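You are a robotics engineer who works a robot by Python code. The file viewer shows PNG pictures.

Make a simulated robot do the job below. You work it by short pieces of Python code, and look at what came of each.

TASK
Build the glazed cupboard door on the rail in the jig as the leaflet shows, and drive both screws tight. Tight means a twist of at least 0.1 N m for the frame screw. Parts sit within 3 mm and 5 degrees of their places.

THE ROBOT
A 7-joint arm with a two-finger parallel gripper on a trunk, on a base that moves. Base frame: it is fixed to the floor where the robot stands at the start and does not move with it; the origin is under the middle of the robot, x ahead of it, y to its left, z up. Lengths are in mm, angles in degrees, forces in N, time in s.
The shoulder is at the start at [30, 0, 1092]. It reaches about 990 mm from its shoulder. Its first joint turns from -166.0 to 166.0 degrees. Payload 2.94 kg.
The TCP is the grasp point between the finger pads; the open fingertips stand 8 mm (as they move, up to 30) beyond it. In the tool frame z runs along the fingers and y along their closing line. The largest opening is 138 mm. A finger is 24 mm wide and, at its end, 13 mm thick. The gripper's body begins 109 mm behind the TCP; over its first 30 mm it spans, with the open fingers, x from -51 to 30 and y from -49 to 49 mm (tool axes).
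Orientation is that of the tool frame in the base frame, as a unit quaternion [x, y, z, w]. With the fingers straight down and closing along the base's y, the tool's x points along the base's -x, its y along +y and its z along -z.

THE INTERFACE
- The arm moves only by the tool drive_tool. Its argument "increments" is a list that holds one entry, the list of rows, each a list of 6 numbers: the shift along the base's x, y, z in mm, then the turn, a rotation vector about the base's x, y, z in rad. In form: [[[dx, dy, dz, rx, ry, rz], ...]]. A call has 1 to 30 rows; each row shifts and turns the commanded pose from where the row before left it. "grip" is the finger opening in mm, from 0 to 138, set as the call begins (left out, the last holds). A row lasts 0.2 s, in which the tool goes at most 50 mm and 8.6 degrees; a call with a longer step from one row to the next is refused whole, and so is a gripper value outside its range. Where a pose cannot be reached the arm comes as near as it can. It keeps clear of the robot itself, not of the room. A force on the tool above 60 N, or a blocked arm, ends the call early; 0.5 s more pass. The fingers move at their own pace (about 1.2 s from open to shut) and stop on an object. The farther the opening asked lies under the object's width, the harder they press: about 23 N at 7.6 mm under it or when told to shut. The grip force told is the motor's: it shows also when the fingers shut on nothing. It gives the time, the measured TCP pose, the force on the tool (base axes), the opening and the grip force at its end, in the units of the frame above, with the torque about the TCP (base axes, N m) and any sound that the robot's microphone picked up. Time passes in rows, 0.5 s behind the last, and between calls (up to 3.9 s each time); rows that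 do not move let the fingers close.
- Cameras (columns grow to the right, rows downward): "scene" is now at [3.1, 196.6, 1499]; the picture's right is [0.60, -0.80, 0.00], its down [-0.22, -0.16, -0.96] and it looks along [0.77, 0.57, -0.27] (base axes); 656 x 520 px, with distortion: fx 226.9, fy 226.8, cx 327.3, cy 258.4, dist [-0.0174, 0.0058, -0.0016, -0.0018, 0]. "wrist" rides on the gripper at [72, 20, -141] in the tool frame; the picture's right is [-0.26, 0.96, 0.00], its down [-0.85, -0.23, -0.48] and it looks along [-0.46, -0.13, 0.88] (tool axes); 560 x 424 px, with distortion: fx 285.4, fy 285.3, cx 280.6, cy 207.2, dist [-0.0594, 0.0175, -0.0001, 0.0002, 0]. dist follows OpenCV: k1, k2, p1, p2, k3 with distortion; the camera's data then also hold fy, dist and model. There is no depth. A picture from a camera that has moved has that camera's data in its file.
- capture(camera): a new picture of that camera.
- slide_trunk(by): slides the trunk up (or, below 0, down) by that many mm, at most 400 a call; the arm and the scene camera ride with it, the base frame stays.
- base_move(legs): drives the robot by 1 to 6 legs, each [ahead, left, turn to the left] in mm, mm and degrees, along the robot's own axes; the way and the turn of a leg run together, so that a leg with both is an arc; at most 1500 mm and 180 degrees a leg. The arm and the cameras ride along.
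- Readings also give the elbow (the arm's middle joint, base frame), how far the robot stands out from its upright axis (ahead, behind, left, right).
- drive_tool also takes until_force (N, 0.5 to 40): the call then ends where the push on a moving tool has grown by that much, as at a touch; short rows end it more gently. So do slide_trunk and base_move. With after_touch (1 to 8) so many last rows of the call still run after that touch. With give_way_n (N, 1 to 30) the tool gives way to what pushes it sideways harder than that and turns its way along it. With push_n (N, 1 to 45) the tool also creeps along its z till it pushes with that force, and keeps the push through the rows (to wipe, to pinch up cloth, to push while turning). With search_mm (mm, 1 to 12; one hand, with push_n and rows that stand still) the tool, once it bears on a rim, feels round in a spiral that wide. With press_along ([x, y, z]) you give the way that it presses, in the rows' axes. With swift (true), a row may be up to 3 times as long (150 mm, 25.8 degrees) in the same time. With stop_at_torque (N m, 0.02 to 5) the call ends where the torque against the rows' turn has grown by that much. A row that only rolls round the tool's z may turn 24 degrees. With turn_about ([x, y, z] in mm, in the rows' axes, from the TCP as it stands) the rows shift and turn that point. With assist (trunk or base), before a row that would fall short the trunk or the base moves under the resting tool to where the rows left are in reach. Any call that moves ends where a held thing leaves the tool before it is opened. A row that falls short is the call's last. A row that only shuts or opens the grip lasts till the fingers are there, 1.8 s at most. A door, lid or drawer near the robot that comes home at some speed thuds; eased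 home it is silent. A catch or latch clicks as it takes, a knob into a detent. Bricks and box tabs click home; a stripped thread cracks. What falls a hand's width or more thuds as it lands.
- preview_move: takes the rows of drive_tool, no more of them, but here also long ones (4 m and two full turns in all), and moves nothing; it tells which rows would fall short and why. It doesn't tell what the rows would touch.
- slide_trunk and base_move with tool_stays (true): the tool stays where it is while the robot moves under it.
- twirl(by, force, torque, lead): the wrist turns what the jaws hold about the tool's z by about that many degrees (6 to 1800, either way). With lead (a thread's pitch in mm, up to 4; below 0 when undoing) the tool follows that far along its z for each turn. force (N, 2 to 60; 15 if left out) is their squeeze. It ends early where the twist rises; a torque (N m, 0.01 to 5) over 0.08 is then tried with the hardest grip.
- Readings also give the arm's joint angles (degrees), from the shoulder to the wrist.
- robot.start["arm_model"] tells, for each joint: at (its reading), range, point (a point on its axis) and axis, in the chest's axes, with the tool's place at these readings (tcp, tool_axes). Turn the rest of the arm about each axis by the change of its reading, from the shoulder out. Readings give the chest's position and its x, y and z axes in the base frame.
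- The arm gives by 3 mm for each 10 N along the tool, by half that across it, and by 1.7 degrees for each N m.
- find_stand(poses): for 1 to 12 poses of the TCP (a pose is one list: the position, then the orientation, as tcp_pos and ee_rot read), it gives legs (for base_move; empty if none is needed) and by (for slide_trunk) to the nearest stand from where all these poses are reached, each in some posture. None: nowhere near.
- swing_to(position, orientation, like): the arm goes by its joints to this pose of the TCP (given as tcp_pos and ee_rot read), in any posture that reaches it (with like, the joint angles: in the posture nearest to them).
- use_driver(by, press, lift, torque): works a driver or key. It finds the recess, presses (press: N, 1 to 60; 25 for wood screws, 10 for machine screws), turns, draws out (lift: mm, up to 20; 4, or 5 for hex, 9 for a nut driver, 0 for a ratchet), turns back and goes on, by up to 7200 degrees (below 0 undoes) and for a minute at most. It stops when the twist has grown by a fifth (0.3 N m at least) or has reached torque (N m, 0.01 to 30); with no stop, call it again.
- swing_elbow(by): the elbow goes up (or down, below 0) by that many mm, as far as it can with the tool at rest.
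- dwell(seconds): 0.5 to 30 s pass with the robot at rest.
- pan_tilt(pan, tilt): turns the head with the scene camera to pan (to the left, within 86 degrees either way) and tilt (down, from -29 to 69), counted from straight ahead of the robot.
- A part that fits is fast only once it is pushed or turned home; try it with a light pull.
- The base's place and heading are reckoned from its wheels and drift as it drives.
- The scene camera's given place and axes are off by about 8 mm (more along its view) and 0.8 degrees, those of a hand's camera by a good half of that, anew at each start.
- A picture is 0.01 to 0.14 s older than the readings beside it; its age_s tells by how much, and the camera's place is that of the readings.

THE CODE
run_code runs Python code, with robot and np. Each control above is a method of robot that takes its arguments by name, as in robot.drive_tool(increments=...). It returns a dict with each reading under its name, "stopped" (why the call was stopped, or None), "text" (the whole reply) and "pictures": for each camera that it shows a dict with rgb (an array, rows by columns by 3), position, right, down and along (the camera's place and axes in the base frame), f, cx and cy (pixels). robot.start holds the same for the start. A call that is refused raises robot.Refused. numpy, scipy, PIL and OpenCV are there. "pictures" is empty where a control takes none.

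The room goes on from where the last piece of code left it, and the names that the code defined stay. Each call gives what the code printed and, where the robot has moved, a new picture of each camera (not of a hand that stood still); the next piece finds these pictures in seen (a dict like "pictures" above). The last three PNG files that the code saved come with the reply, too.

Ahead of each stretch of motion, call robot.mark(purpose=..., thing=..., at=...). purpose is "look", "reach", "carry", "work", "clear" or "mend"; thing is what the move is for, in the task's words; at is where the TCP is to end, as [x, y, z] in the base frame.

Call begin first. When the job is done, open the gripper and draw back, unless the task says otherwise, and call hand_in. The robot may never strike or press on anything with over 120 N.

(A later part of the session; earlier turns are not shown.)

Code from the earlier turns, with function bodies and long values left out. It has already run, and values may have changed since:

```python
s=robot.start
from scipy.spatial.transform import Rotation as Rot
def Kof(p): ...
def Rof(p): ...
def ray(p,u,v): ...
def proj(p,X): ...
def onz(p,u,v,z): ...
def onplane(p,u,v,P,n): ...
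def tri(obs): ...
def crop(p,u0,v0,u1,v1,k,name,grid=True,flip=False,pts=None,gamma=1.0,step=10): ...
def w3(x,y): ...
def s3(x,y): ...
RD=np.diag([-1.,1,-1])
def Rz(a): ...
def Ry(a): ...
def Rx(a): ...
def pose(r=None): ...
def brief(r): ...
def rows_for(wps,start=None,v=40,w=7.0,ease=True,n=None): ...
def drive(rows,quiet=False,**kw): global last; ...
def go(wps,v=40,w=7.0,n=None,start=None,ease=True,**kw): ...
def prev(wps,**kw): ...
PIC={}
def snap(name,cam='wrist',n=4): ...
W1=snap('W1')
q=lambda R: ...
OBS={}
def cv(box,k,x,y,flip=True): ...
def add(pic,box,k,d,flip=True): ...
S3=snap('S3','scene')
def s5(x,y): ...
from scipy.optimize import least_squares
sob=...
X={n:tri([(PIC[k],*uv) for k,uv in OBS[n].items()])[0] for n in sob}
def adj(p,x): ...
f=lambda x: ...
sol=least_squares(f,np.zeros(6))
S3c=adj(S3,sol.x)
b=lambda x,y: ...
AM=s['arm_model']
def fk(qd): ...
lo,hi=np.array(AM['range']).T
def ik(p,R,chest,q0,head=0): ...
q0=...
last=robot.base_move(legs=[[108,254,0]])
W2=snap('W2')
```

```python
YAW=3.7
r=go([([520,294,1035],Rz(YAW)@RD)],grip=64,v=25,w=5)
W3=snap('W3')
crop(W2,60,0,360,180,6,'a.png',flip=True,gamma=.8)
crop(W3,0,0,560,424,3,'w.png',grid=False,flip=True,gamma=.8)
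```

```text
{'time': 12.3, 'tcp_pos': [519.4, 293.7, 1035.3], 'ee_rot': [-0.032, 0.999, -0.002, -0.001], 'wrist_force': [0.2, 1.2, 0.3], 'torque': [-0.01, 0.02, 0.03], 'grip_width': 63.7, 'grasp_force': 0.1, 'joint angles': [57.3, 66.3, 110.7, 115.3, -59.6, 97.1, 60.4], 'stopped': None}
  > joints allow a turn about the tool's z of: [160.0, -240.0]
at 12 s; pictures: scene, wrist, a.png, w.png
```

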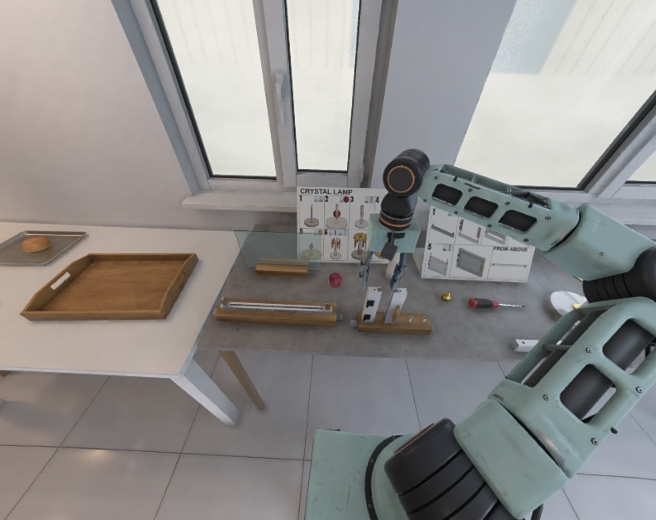

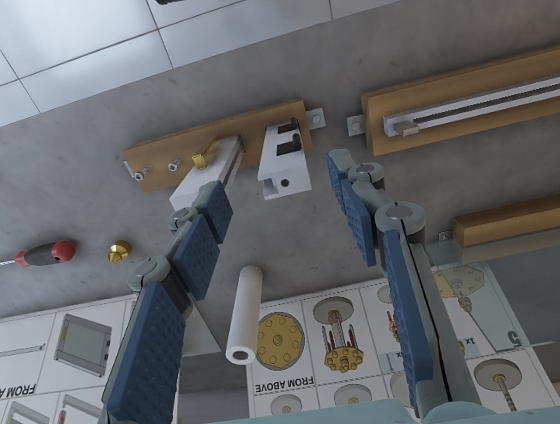

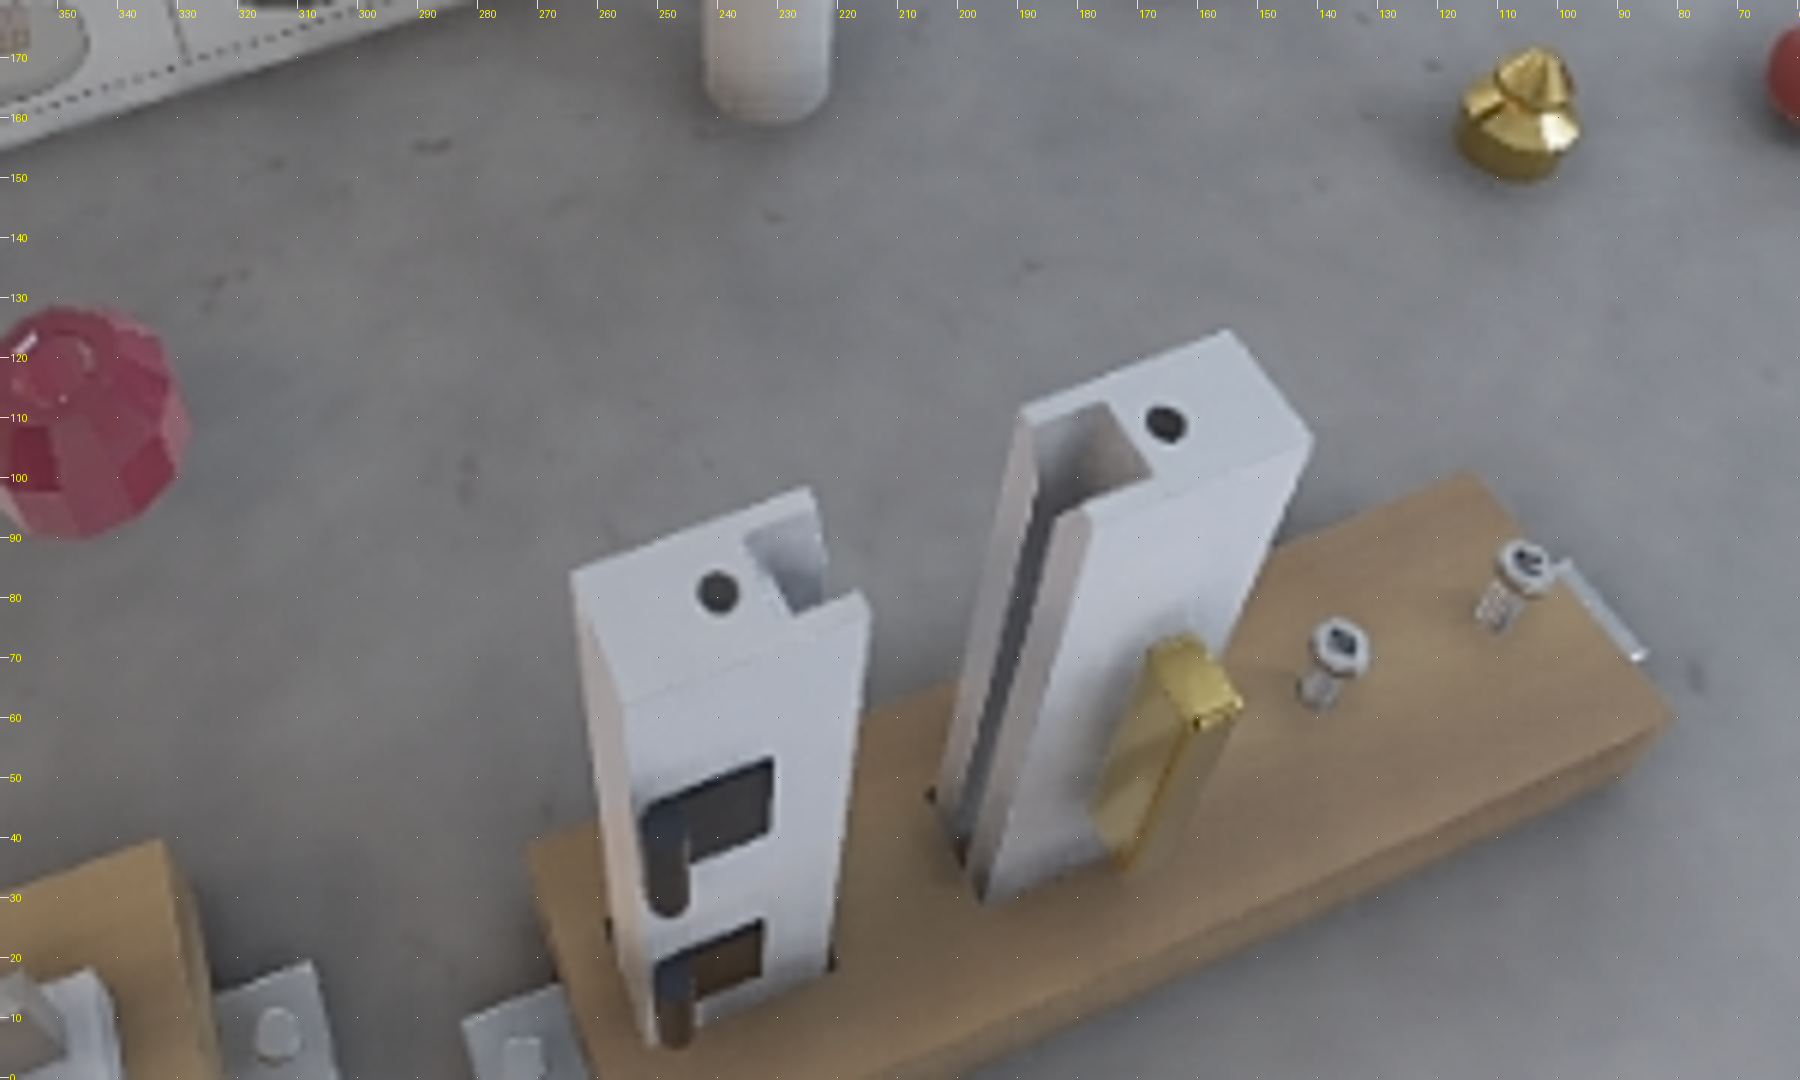

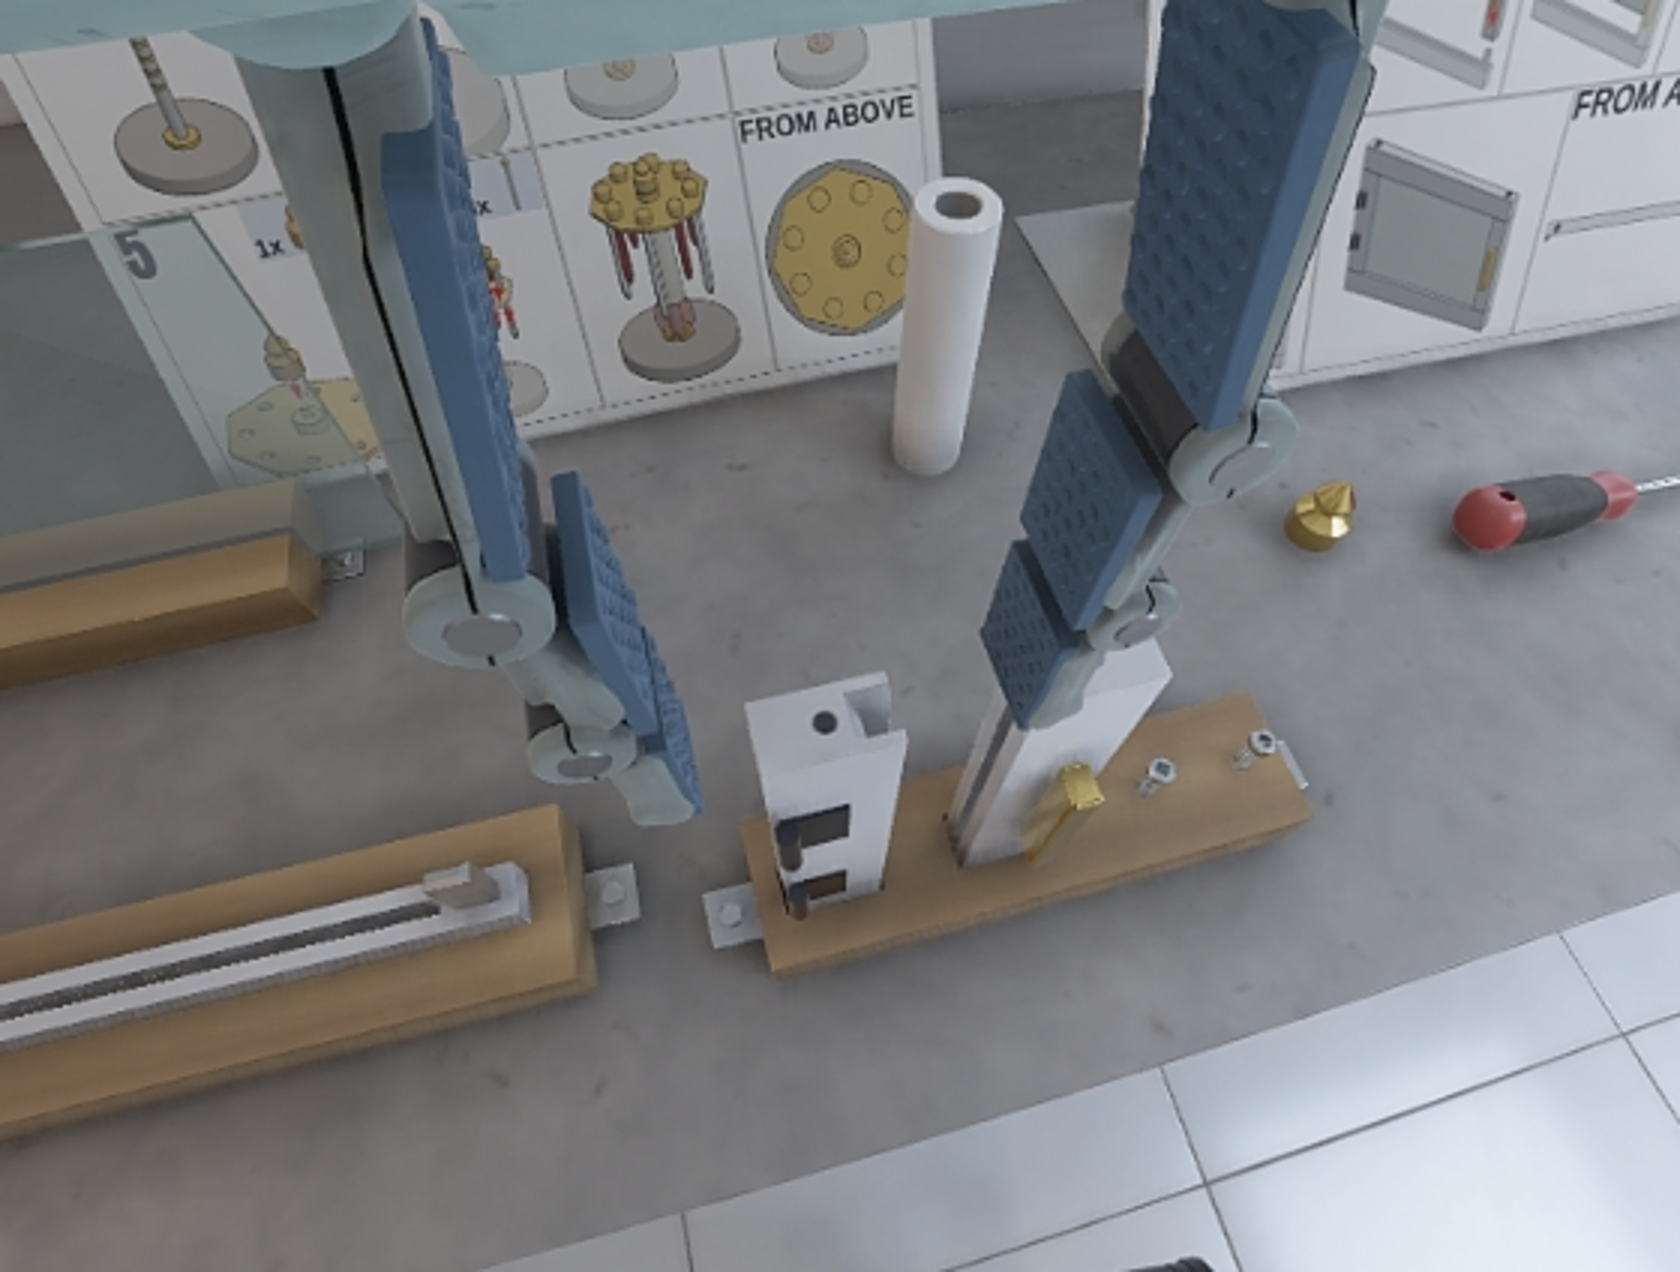

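```python
add('W2',(60,0,360,180),6,dict(hiHole=(717,592),haHole=(1166,424),sc1=(1341,642),sc2=(1527,560),rTFR=(1674,714),rTBR=(1471,472),rTBL=(525,846),jTBR=(162,839),jTab=(277,1031),fin=(1545,55),p1TR=(773,758),p1BR=(771,829),p2TR=(763,918),p2BR=(762,974),hiFL=(624,708),hiBL=(571,573),hiBR=(808,486),hiFR=(871,612),haFL=(1091,523),haFR=(1314,437),haBR=(1230,329),haBL=(1019,408),railBR=(94,968)))
crop(W3,110,85,340,225,8,'a.png',flip=True,gamma=.8)
crop(W3,310,70,470,200,8,'b.png',flip=True,gamma=.8)
crop(W3,400,180,560,380,6,'c.png',flip=True,gamma=.8)
```

```text
at 12 s; pictures: a.png, b.png, c.png
```

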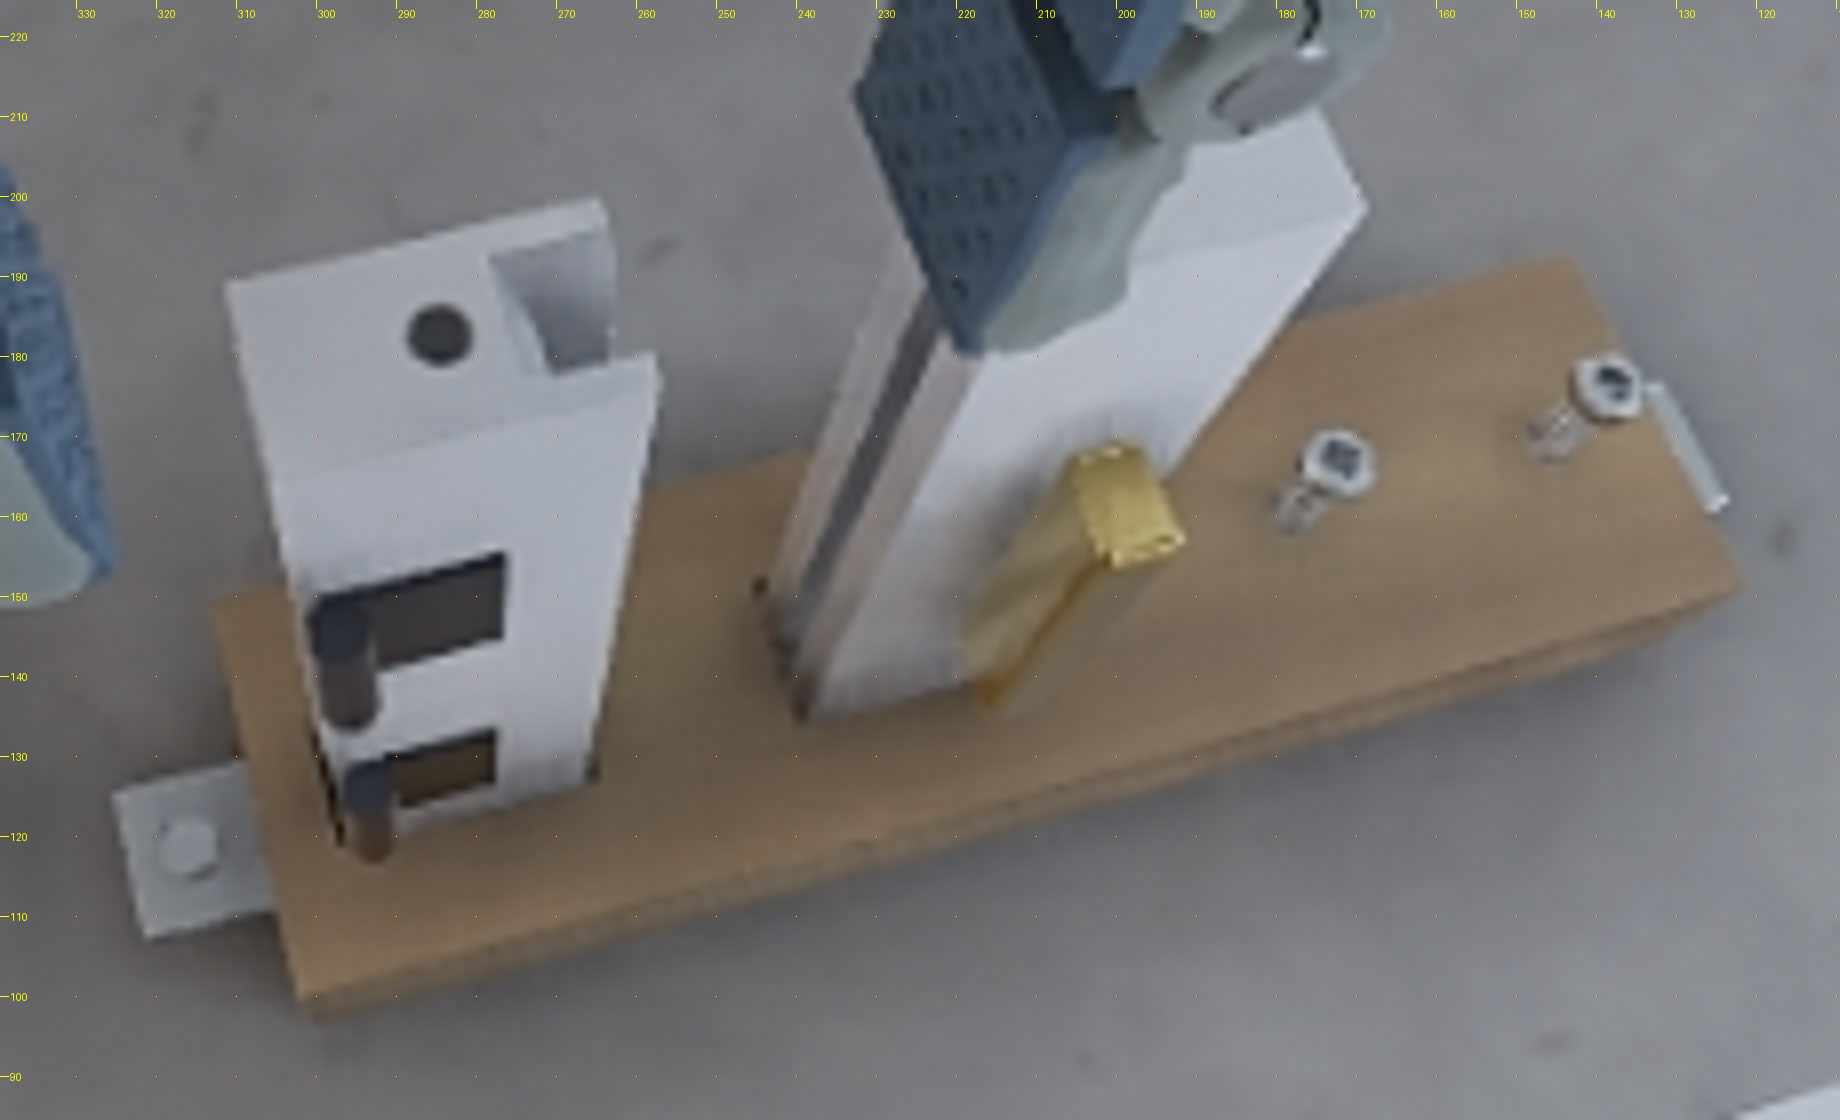

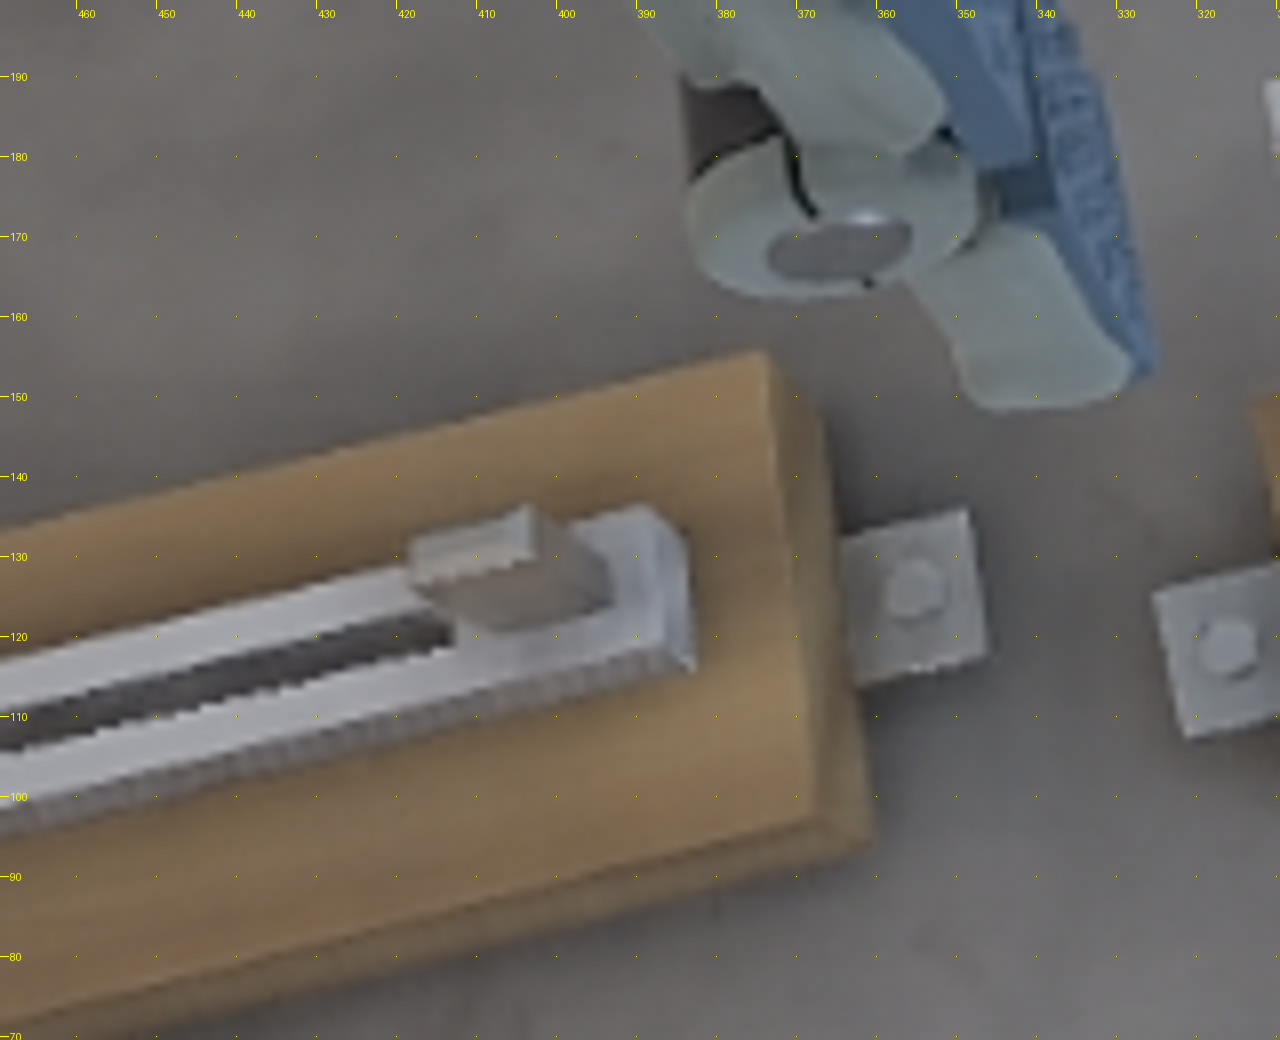

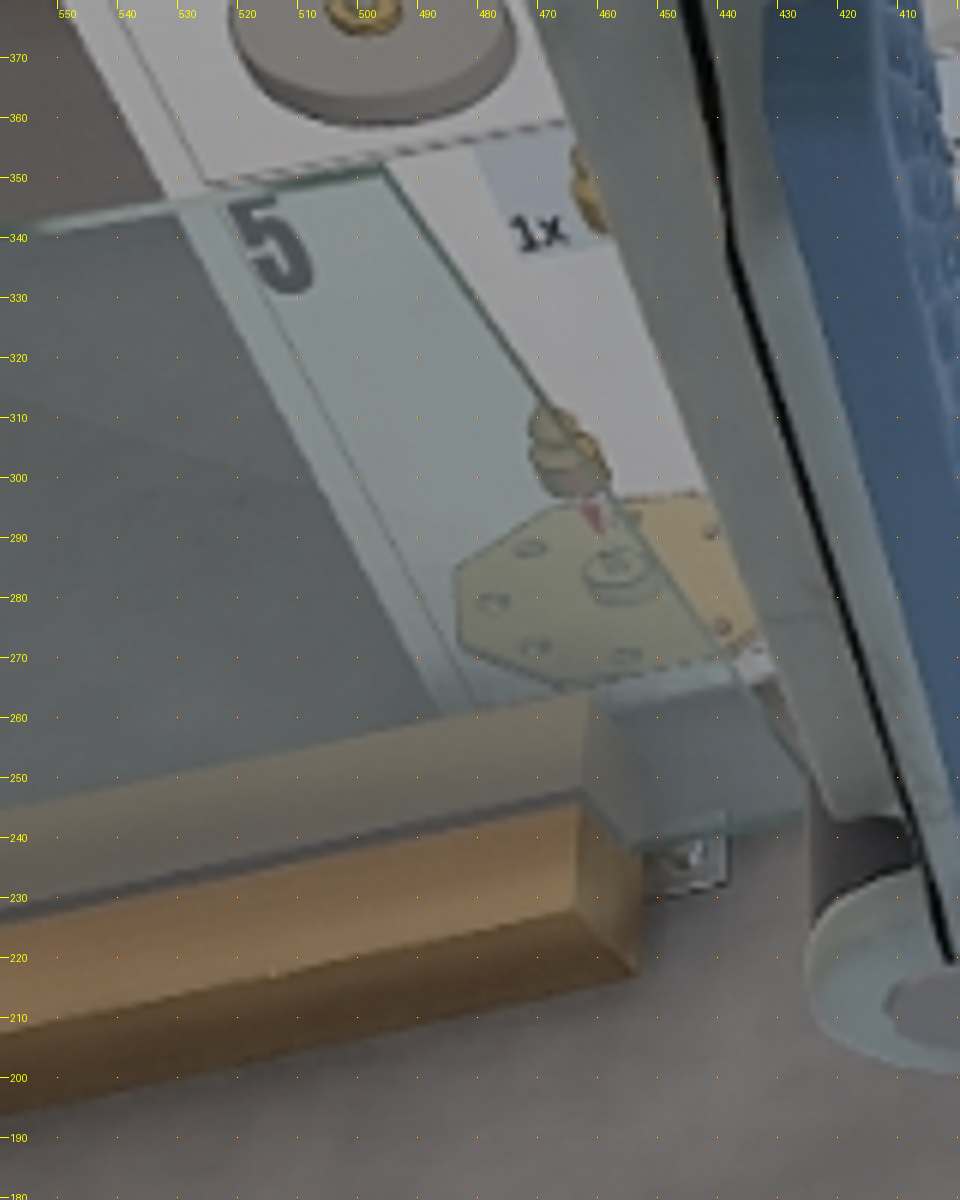

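```python
add('W3',(110,85,340,225),8,dict(hiHole=(439,335),sc1=(1341,459),sc2=(1612,383),rTFR=(1745,583),rTBR=(1572,254),rTBL=(207,602),rTFL=(300,997),p1TR=(506,551),p1BR=(504,636),p2TR=(497,728),p2BR=(496,783),hiFL=(274,487),hiBL=(225,284),hiBR=(601,197),hiFR=(663,385),haFR=(1369,209),rTab=(189,847)))
add('W3',(310,70,470,200),8,dict(jTBR=(767,351),jTFR=(817,816),jBFR=(876,846),jTab=(914,588),railBR=(650,504),railFR=(664,646),tenR=(470,553)))
add('W3',(400,180,560,380),6,dict(gTR=(383,168),grTFR=(574,910),grBFR=(636,974),grTBR=(588,694)))
full=(0,0,560,424)
add('W3',full,3,dict(tube=(958,206),fin=(1349,486),crys=(846,251),drvHole=(1507,496)))
add('W2',full,3,dict(tube=(988,575),crys=(892,613),drvHole=(1526,749),leafBL=(1165,721),grBFR=(441,981),grTBR=(424,849),gBR=(528,895),grTFL=(6,1078),grBFL=(50,1103),leafTL=(1075,232),leaf2TR=(891,231)))
add('W1',full,3,dict(tube=(502,568),drvHole=(1028,728),leafBL=(750,702),leafTL=(634,258),leaf2TR=(497,257),gBR=(148,854)))
add('W0',(180,255,400,400),7,dict(leafBL=(1152,217)))
RTC=Rot.from_matrix(np.mean([PIC[k]['R'].T@Rof(PIC[k]) for k in('W0','W1','W2','W3')],0)).as_matrix()
for k in ('W0','W1','W2','W3'): p=PIC[k];print(k,p['R'].T@(p['position']-p['tcp']),np.degrees(Rot.from_matrix(p['R'].T@Rof(p)@RTC.T).as_rotvec()))
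TTC=np.array([72.3,20.1,-141.2])
# finger pad tip corners: (opening key, sx, sy, u, v)
FING=[(138,1,1,403.5,147.8),(138,-1,1,405.8,189.3),(138,1,-1,151,210.8),(138,-1,-1,169.8,243.8),(63.7,-1,-1,233,212.6),(63.7,1,-1,218.9,180.4),(63.7,1,1,324.9,153.3)]
GROUP={'W0':1,'W1':1}
LEVEL=[['rTFL','rTFR','rTBL','rTBR'],['rBFL','rBFR','jBFR','grBFR'],['jTFR','jTBR'],['hiHole','haHole','hiFL','hiBL','hiBR','hiFR','haFR','haBR','haFL'],['sc1','sc2'],['railBR','railFR'],['jTab','rTab']]
Kw=Kof(W3);Dw=np.array(W3['dist'],float)
def pc(Xc):
    x=Xc[:,0]/Xc[:,2];y=Xc[:,1]/Xc[:,2];r2=x*x+y*y;k1,k2,p1,p2,_=Dw;g=1+k1*r2+k2*r2*r2
    return np.c_[Kw[0,0]*(x*g+2*p1*x*y+p2*(r2+2*x*x))+Kw[0,2],Kw[1,1]*(y*g+p1*(r2+2*y*y)+2*p2*x*y)+Kw[1,2]]
rv=lambda v:Rot.from_rotvec(v).as_matrix()
def setcam(p,t,R):
    p=dict(p);p['position']=t;p['right'],p['down'],p['along']=R.T;return p
def BA(verbose=True,sp=.4,sr=.1):
    global HE,PT,CAL
    names=[n for n,o in OBS.items() if len(o)>1];pics=sorted({k for n in names for k in OBS[n]});ops=sorted({f[0] for f in FING})
    ng=max(GROUP.values())
    X0=np.array([tri([(PIC[k],*uv) for k,uv in OBS[n].items()])[0] for n in names])
    idx={k:([i for i,n in enumerate(names) if k in OBS[n]],np.array([OBS[n][k] for n in names if k in OBS[n]])) for k in pics}
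    def un(x):
        i=6;he=x[:6];g=x[i:i+3*ng].reshape(-1,3);i+=3*ng;pp=x[i:i+6*len(pics)].reshape(-1,6);i+=6*len(pics);fw=x[i];i+=1;fo=x[i:i+2*len(ops)].reshape(-1,2);i+=2*len(ops);return he,g,pp,fw,fo,x[i:].reshape(-1,3)
    def cam(k,he,g,pp):
        p=PIC[k];R=Rot.from_matrix(Rof(p)).as_matrix();t=p['position']+R@he[:3]+pp[:3];R=rv(np.radians(pp[3:]))@R@rv(np.radians(he[3:]))
        if k in GROUP:
            gg=g[GROUP[k]-1];c=np.array([110,255,0]);t=Rz(gg[2])@(t-c)+c+[gg[0],gg[1],0];R=Rz(gg[2])@R
        return t,R
    def f(x,det=False):
        he,g,pp,fw,fo,X=un(x);out=[he/[5,5,8,.5,.5,.5],(g/[6,6,.6]).ravel(),(pp/[sp,sp,sp,sr,sr,sr]).ravel(),[(fw-12)/1.],fo[:,0]/3,(fo[:,1]-15)/20];D={}
        for j,k in enumerate(pics):
            t,R=cam(k,he,g,pp[j]);e=pc((X[idx[k][0]]-t)@R)-idx[k][1];out.append(e.ravel()/.3)
            for i,ee in zip(idx[k][0],e): D[(names[i],k)]=ee
        F=np.array([[sx*fw,sy*(o/2+fo[ops.index(o),0]),fo[ops.index(o),1]] for o,sx,sy,_,_ in FING])
        e=pc((F-TTC-RTC@he[:3])@(RTC@rv(np.radians(he[3:]))))-np.array([ff[3:] for ff in FING]);out.append(e.ravel()/.5)
        for ff,ee in zip(FING,e): D[ff[:3]]=ee
        for L in LEVEL:
            z=X[[names.index(n) for n in L if n in names],2]
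            if len(z)>1: out.append((z-z.mean())/.3)
        return D if det else np.concatenate(out)
    x0=np.r_[np.zeros(6+3*ng+6*len(pics)),12,np.tile([0,15],len(ops)),X0.ravel()]
    so=least_squares(f,x0,loss='soft_l1',f_scale=2);he,g,pp,fw,fo,X=un(so.x)
    sd=np.sqrt(np.diag(np.linalg.inv(so.jac.T@so.jac)))
    HE=he;PT=dict(zip(names,X));CAL={k:setcam(PIC[k],*cam(k,he,g,pp[j])) for j,k in enumerate(pics)}
    D=f(so.x,True)
    print('he',he,'sd',sd[:6],'g',g,'fw',round(fw,2),dict(zip(ops,fo.round(1).tolist())),'rms',np.sqrt(np.mean(np.array(list(D.values()))**2)).round(2))
    print({k:v.round(1).tolist() for k,v in D.items() if np.abs(v).max()>.8})
    if verbose:
        for k,v in zip(pics,pp): print(k,v)
def fix(p):
    R=Rot.from_matrix(Rof(p)).as_matrix();return setcam(p,p['position']+R@HE[:3],R@rv(np.radians(HE[3:])))
def toolcam(p=None):
    return setcam(p or W3,TTC+RTC@HE[:3],RTC@rv(np.radians(HE[3:])))
BA()
for n,v in PT.items(): print(n,v)
```

```text
W0 [  73.26   19.72 -141.09] [0.11 0.07 0.01]
W1 [  72.54   20.8  -141.44] [-0.04 -0.08 -0.02]
W2 [  73.1    21.15 -142.06] [0.04 0.02 0.07]
W3 [  74.21   18.91 -141.32] [-0.11 -0.01 -0.06]
he [ 2.19  0.72 10.3  -0.48  0.03 -0.1 ] sd [0.37 1.3  1.5  0.16 0.12 0.08] g [[ 2.86  3.04 -0.24]] fw 11.48 {63.7: [-0.5, 21.1], 138: [-1.6, 1.3]} rms 0.24
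{('hiFL', 'W0'): [-0.4, -1.4], ('railFR', 'W1'): [-0.2, -0.9]}
W0 [-0.    0.04 -0.11  0.03 -0.11 -0.03]
W1 [ 0.02 -0.02  0.14  0.01  0.05  0.02]
W2 [-0.   -0.38 -0.02 -0.01  0.07 -0.01]
W3 [-0.01  0.37 -0.01 -0.03 -0.04  0.01]
hiHole [532.73 295.47 979.14]
haHole [536.67 225.91 979.3 ]
sc1 [540.91 160.94 857.43]
sc2 [543.75 116.06 857.44]
rTFL [501.18 322.57 833.96]
rBFL [500.77 322.21 806.16]
rTFR [515.11  95.32 833.6 ]
rBFR [514.47  95.15 806.23]
rTBL [559.79 326.46 833.58]
jBFR [511.35 393.34 806.32]
jTFR [511.65 393.5  837.42]
jTBR [580.26 397.43 837.5 ]
jTab [548.76 383.71 808.34]
fin [665.91   6.67 844.23]
p1TR [522.54 290.76 944.67]
p1BR [521.85 290.64 918.28]
p2TR [522.22 290.8  875.48]
p2BR [521.47 290.58 848.62]
hiFL [521.58 312.28 979.34]
hiBL [541.37 313.6  978.9 ]
haFR [527.98 207.73 979.54]
haBR [547.67 208.49 979.08]
railBR [554.8  410.53 852.19]
railFR [535.55 409.04 852.52]
rTab [530.27 336.6  808.55]
tenR [542.87 423.3  883.68]
rTBR [573.16  98.57 833.64]
hiBR [543.39 277.99 979.24]
haFL [526.64 243.18 979.18]
hiFR [523.99 276.84 979.2 ]
grBFR [712.7  520.06 806.25]
grTBR [784.9  526.61 831.49]
tube [761.49 195.04 951.95]
crys [853.14 222.29 868.83]
drvHole [649.29 -81.33 836.21]
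leafBL [758.67  73.61 808.51]
gBR [750.76 472.33 810.92]
leafTL [ 911.59   81.78 1066.94]
leaf2TR [ 978.5   173.14 1066.8 ]
at 12 s; pictures: none, as the robot has not moved
```

```python
def tcp_of(p):
    # tool pose implied by a corrected camera pose
    Rc=Rof(p);Rt=Rc@(RTC@rv(np.radians(HE[3:]))).T
    return p['position']-Rt@(TTC+RTC@HE[:3]),Rt
def eul(R,ref=RD): return np.degrees(Rot.from_matrix(R@ref.T).as_rotvec())
YAW=3.5;RY=Rz(YAW)@RD
t,R=tcp_of(CAL['W3']);print(t,eul(R),eul(pose()[1]))
print('fk',np.array(last['chest axes']).T@fk(last['joint angles'])[0]+last['chest position'])
d=np.array([532.3,295.2,974])-t;p=pose()[0]+d
r=go([(p+[0,0,42],RY),(p,RY)],grip=50,v=18)
W4=snap('W4');print(tcp_of(fix(W4))[0],eul(tcp_of(fix(W4))[1]))
crop(W4,150,80,400,260,7,'a.png',flip=True,gamma=.8,pts=proj(fix(W4),[PT[n] for n in PT]))
```

```text
[ 517.67  293.06 1035.44] [-0.15  0.08  3.74] [-0.23  0.11  3.67]
fk [ 517.65  293.93 1035.41]
{'time': 13.7, 'tcp_pos': [534.1, 297.6, 973.7], 'ee_rot': [-0.029, 1.0, 0.0, 0.0], 'wrist_force': [-0.2, 0.2, -0.5], 'torque': [-0.03, -0.01, -0.02], 'grip_width': 49.3, 'grasp_force': 0.0, 'joint angles': [55.8, 70.5, 103.2, 118.1, -66.6, 91.7, 61.5], 'stopped': None}
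  > joints allow a turn about the tool's z of: [150.0, -240.0]
[532.2  296.38 974.12] [ 0.16 -0.05  3.46]
at 14 s; pictures: scene, wrist, a.png
```

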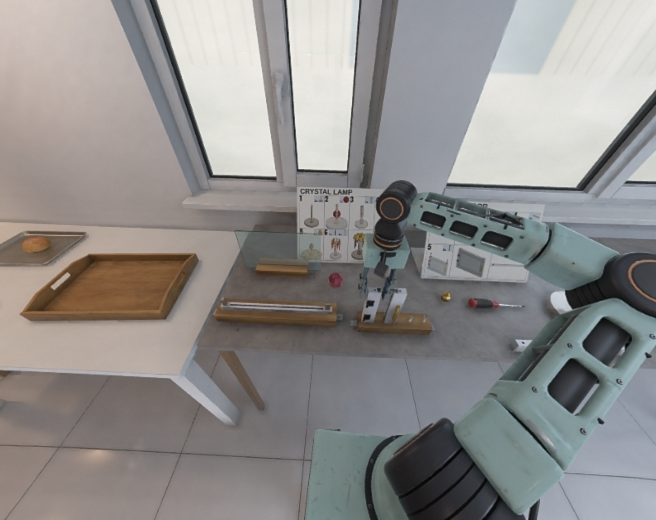

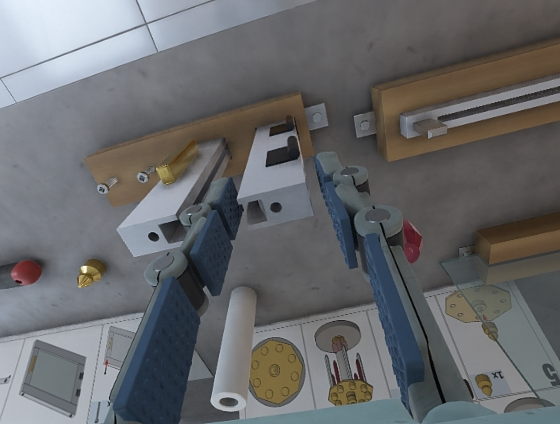

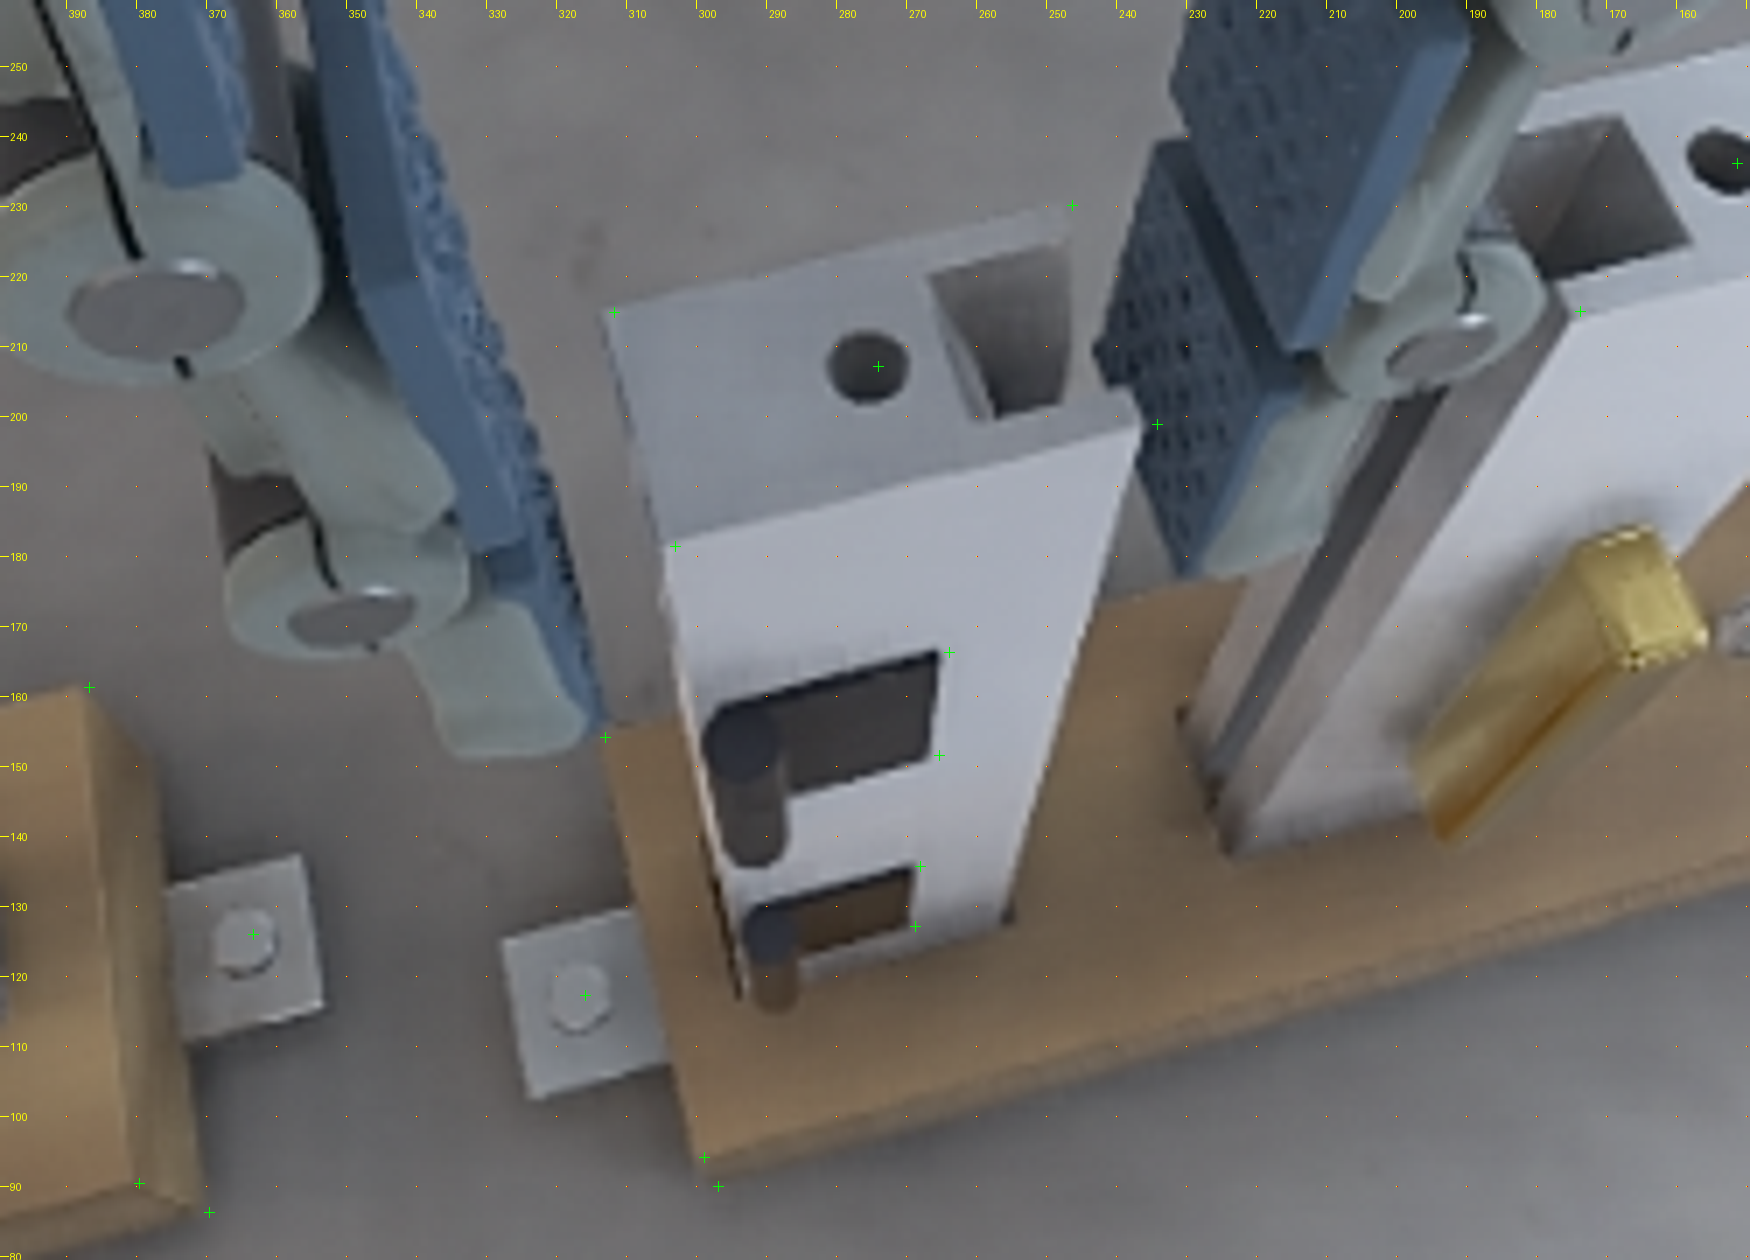

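```python
bx=(150,80,400,260)
add('W4',bx,7,dict(hiHole=(868,368),haHole=(1725,161),p1TR=(941,649),p1BR=(930,757),p2TR=(916,864),p2BR=(911,927),hiFL=(665,546),hiBL=(603,313),hiFR=(1143,427),haFL=(1571,316),rTab=(578,997),jTab=(245,941),jTBR=(86,686),rTFL=(697,1163),jTFR=(137,1185),jBFR=(206,1212)))
add('W4',full,1,dict(tube=(229,402)),flip=False);OBS['tube'].pop('W4')
FING+=[(49.3,-1,-1,*cv(bx,7,1091,351)),(49.3,1,-1,*cv(bx,7,1180,577)),(49.3,1,1,*cv(bx,7,607,722))]
BA()
t,R=tcp_of(CAL['W4']);print(t,eul(R))
print('fk',np.array(last['chest axes']).T@fk(last['joint angles'])[0]+last['chest position'])
for n in ['hiFL','hiFR','hiBL','hiBR','hiHole','p1TR','p2BR','rTFL','tenR','railFR','railBR']: print(n,PT[n],R.T@(PT[n]-t))
```

```text
he [ 2.06  0.4  10.37 -0.48  0.07 -0.11] sd [0.34 1.19 1.39 0.15 0.11 0.08] g [[ 2.97  3.06 -0.23]] fw 11.45 {49.3: [-0.2, 22.5], 63.7: [-0.3, 21.9], 138: [-1.3, 2.0]} rms 0.24
{('hiFL', 'W0'): [-0.4, -1.4], ('railFR', 'W1'): [-0.2, -0.9]}
W0 [-0.02  0.04 -0.12  0.02 -0.09 -0.03]
W1 [ 0.03 -0.02  0.1   0.01  0.06  0.02]
W2 [ 0.   -0.17  0.02 -0.    0.07  0.01]
W3 [ 0.1   0.63 -0.06 -0.03 -0.03  0.04]
W4 [-0.11 -0.37  0.06 -0.01 -0.03 -0.03]
[532.14 295.95 974.21] [ 0.15 -0.08  3.42]
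fk [533.48 297.45 972.66]
hiFL [521.54 312.61 978.99] [ 9.58 17.27 -4.75]
hiFR [523.9  277.31 978.79] [  9.33 -18.1   -4.64]
hiBL [541.32 313.99 978.54] [-10.25  17.47  -4.27]
hiBR [543.34 278.34 978.88] [-10.14 -18.24  -4.69]
hiHole [532.64 295.79 978.79] [-0.5  -0.18 -4.58]
p1TR [522.6  291.07 944.35] [ 9.86 -4.37 29.84]
p2BR [521.39 290.91 848.3 ] [ 11.22  -4.71 125.89]
rTFL [500.89 323.07 833.54] [ 29.78  28.58 140.7 ]
tenR [542.68 423.74 883.41] [-18.02 126.7   91.15]
railFR [535.42 409.49 852.16] [ -9.88 112.84 122.35]
railBR [554.68 411.   851.83] [-29.19 113.19 122.71]
at 14 s; pictures: none, as the robot has not moved
```

```python
Z=[[0]*6]
r=drive(Z,grip=20)
W5=snap('W5',n=2)
U=np.array([-np.sin(np.radians(YAW)),np.cos(np.radians(YAW)),0]);N=np.array([U[1],-U[0],0]);EZ=np.array([0,0,1.])
tenL=PT['tenR']+U*332
if 30<r['grip_width']<40:
    robot.mark(purpose="carry",thing="hinge stile",at=[float(tenL[0]),float(tenL[1]),1012])
    p=pose()[0]
    r=go([(p+[0,0,45],RY)],v=18)
    W6=snap('W6')
    crop(W6,150,80,400,260,7,'a.png',flip=True,gamma=.8)
```

```text
{'time': 14.5, 'tcp_pos': [534.8, 296.6, 973.6], 'ee_rot': [-0.029, 1.0, 0.0, 0.0], 'wrist_force': [0.4, 0.0, 2.3], 'torque': [0.06, 0.02, 0.03], 'grip_width': 35.8, 'grasp_force': 23.5, 'joint angles': [55.9, 70.4, 103.3, 118.1, -66.5, 91.8, 61.4], 'stopped': None}
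  > mean force: [0.33, -0.17, 0.49]
  > joints allow a turn about the tool's z of: [150.0, -240.0]
{'time': 15.7, 'tcp_pos': [532.5, 296.7, 1018.0], 'ee_rot': [-0.029, 1.0, 0.0, 0.0], 'wrist_force': [-0.3, 0.5, -1.3], 'torque': [0.0, -0.02, -0.03], 'grip_width': 35.8, 'grasp_force': 23.0, 'joint angles': [55.8, 67.4, 107.9, 114.4, -61.9, 95.6, 60.2], 'stopped': None}
  > joints allow a turn about the tool's z of: [160.0, -240.0]
at 16 s; pictures: scene, wrist, a.png
```

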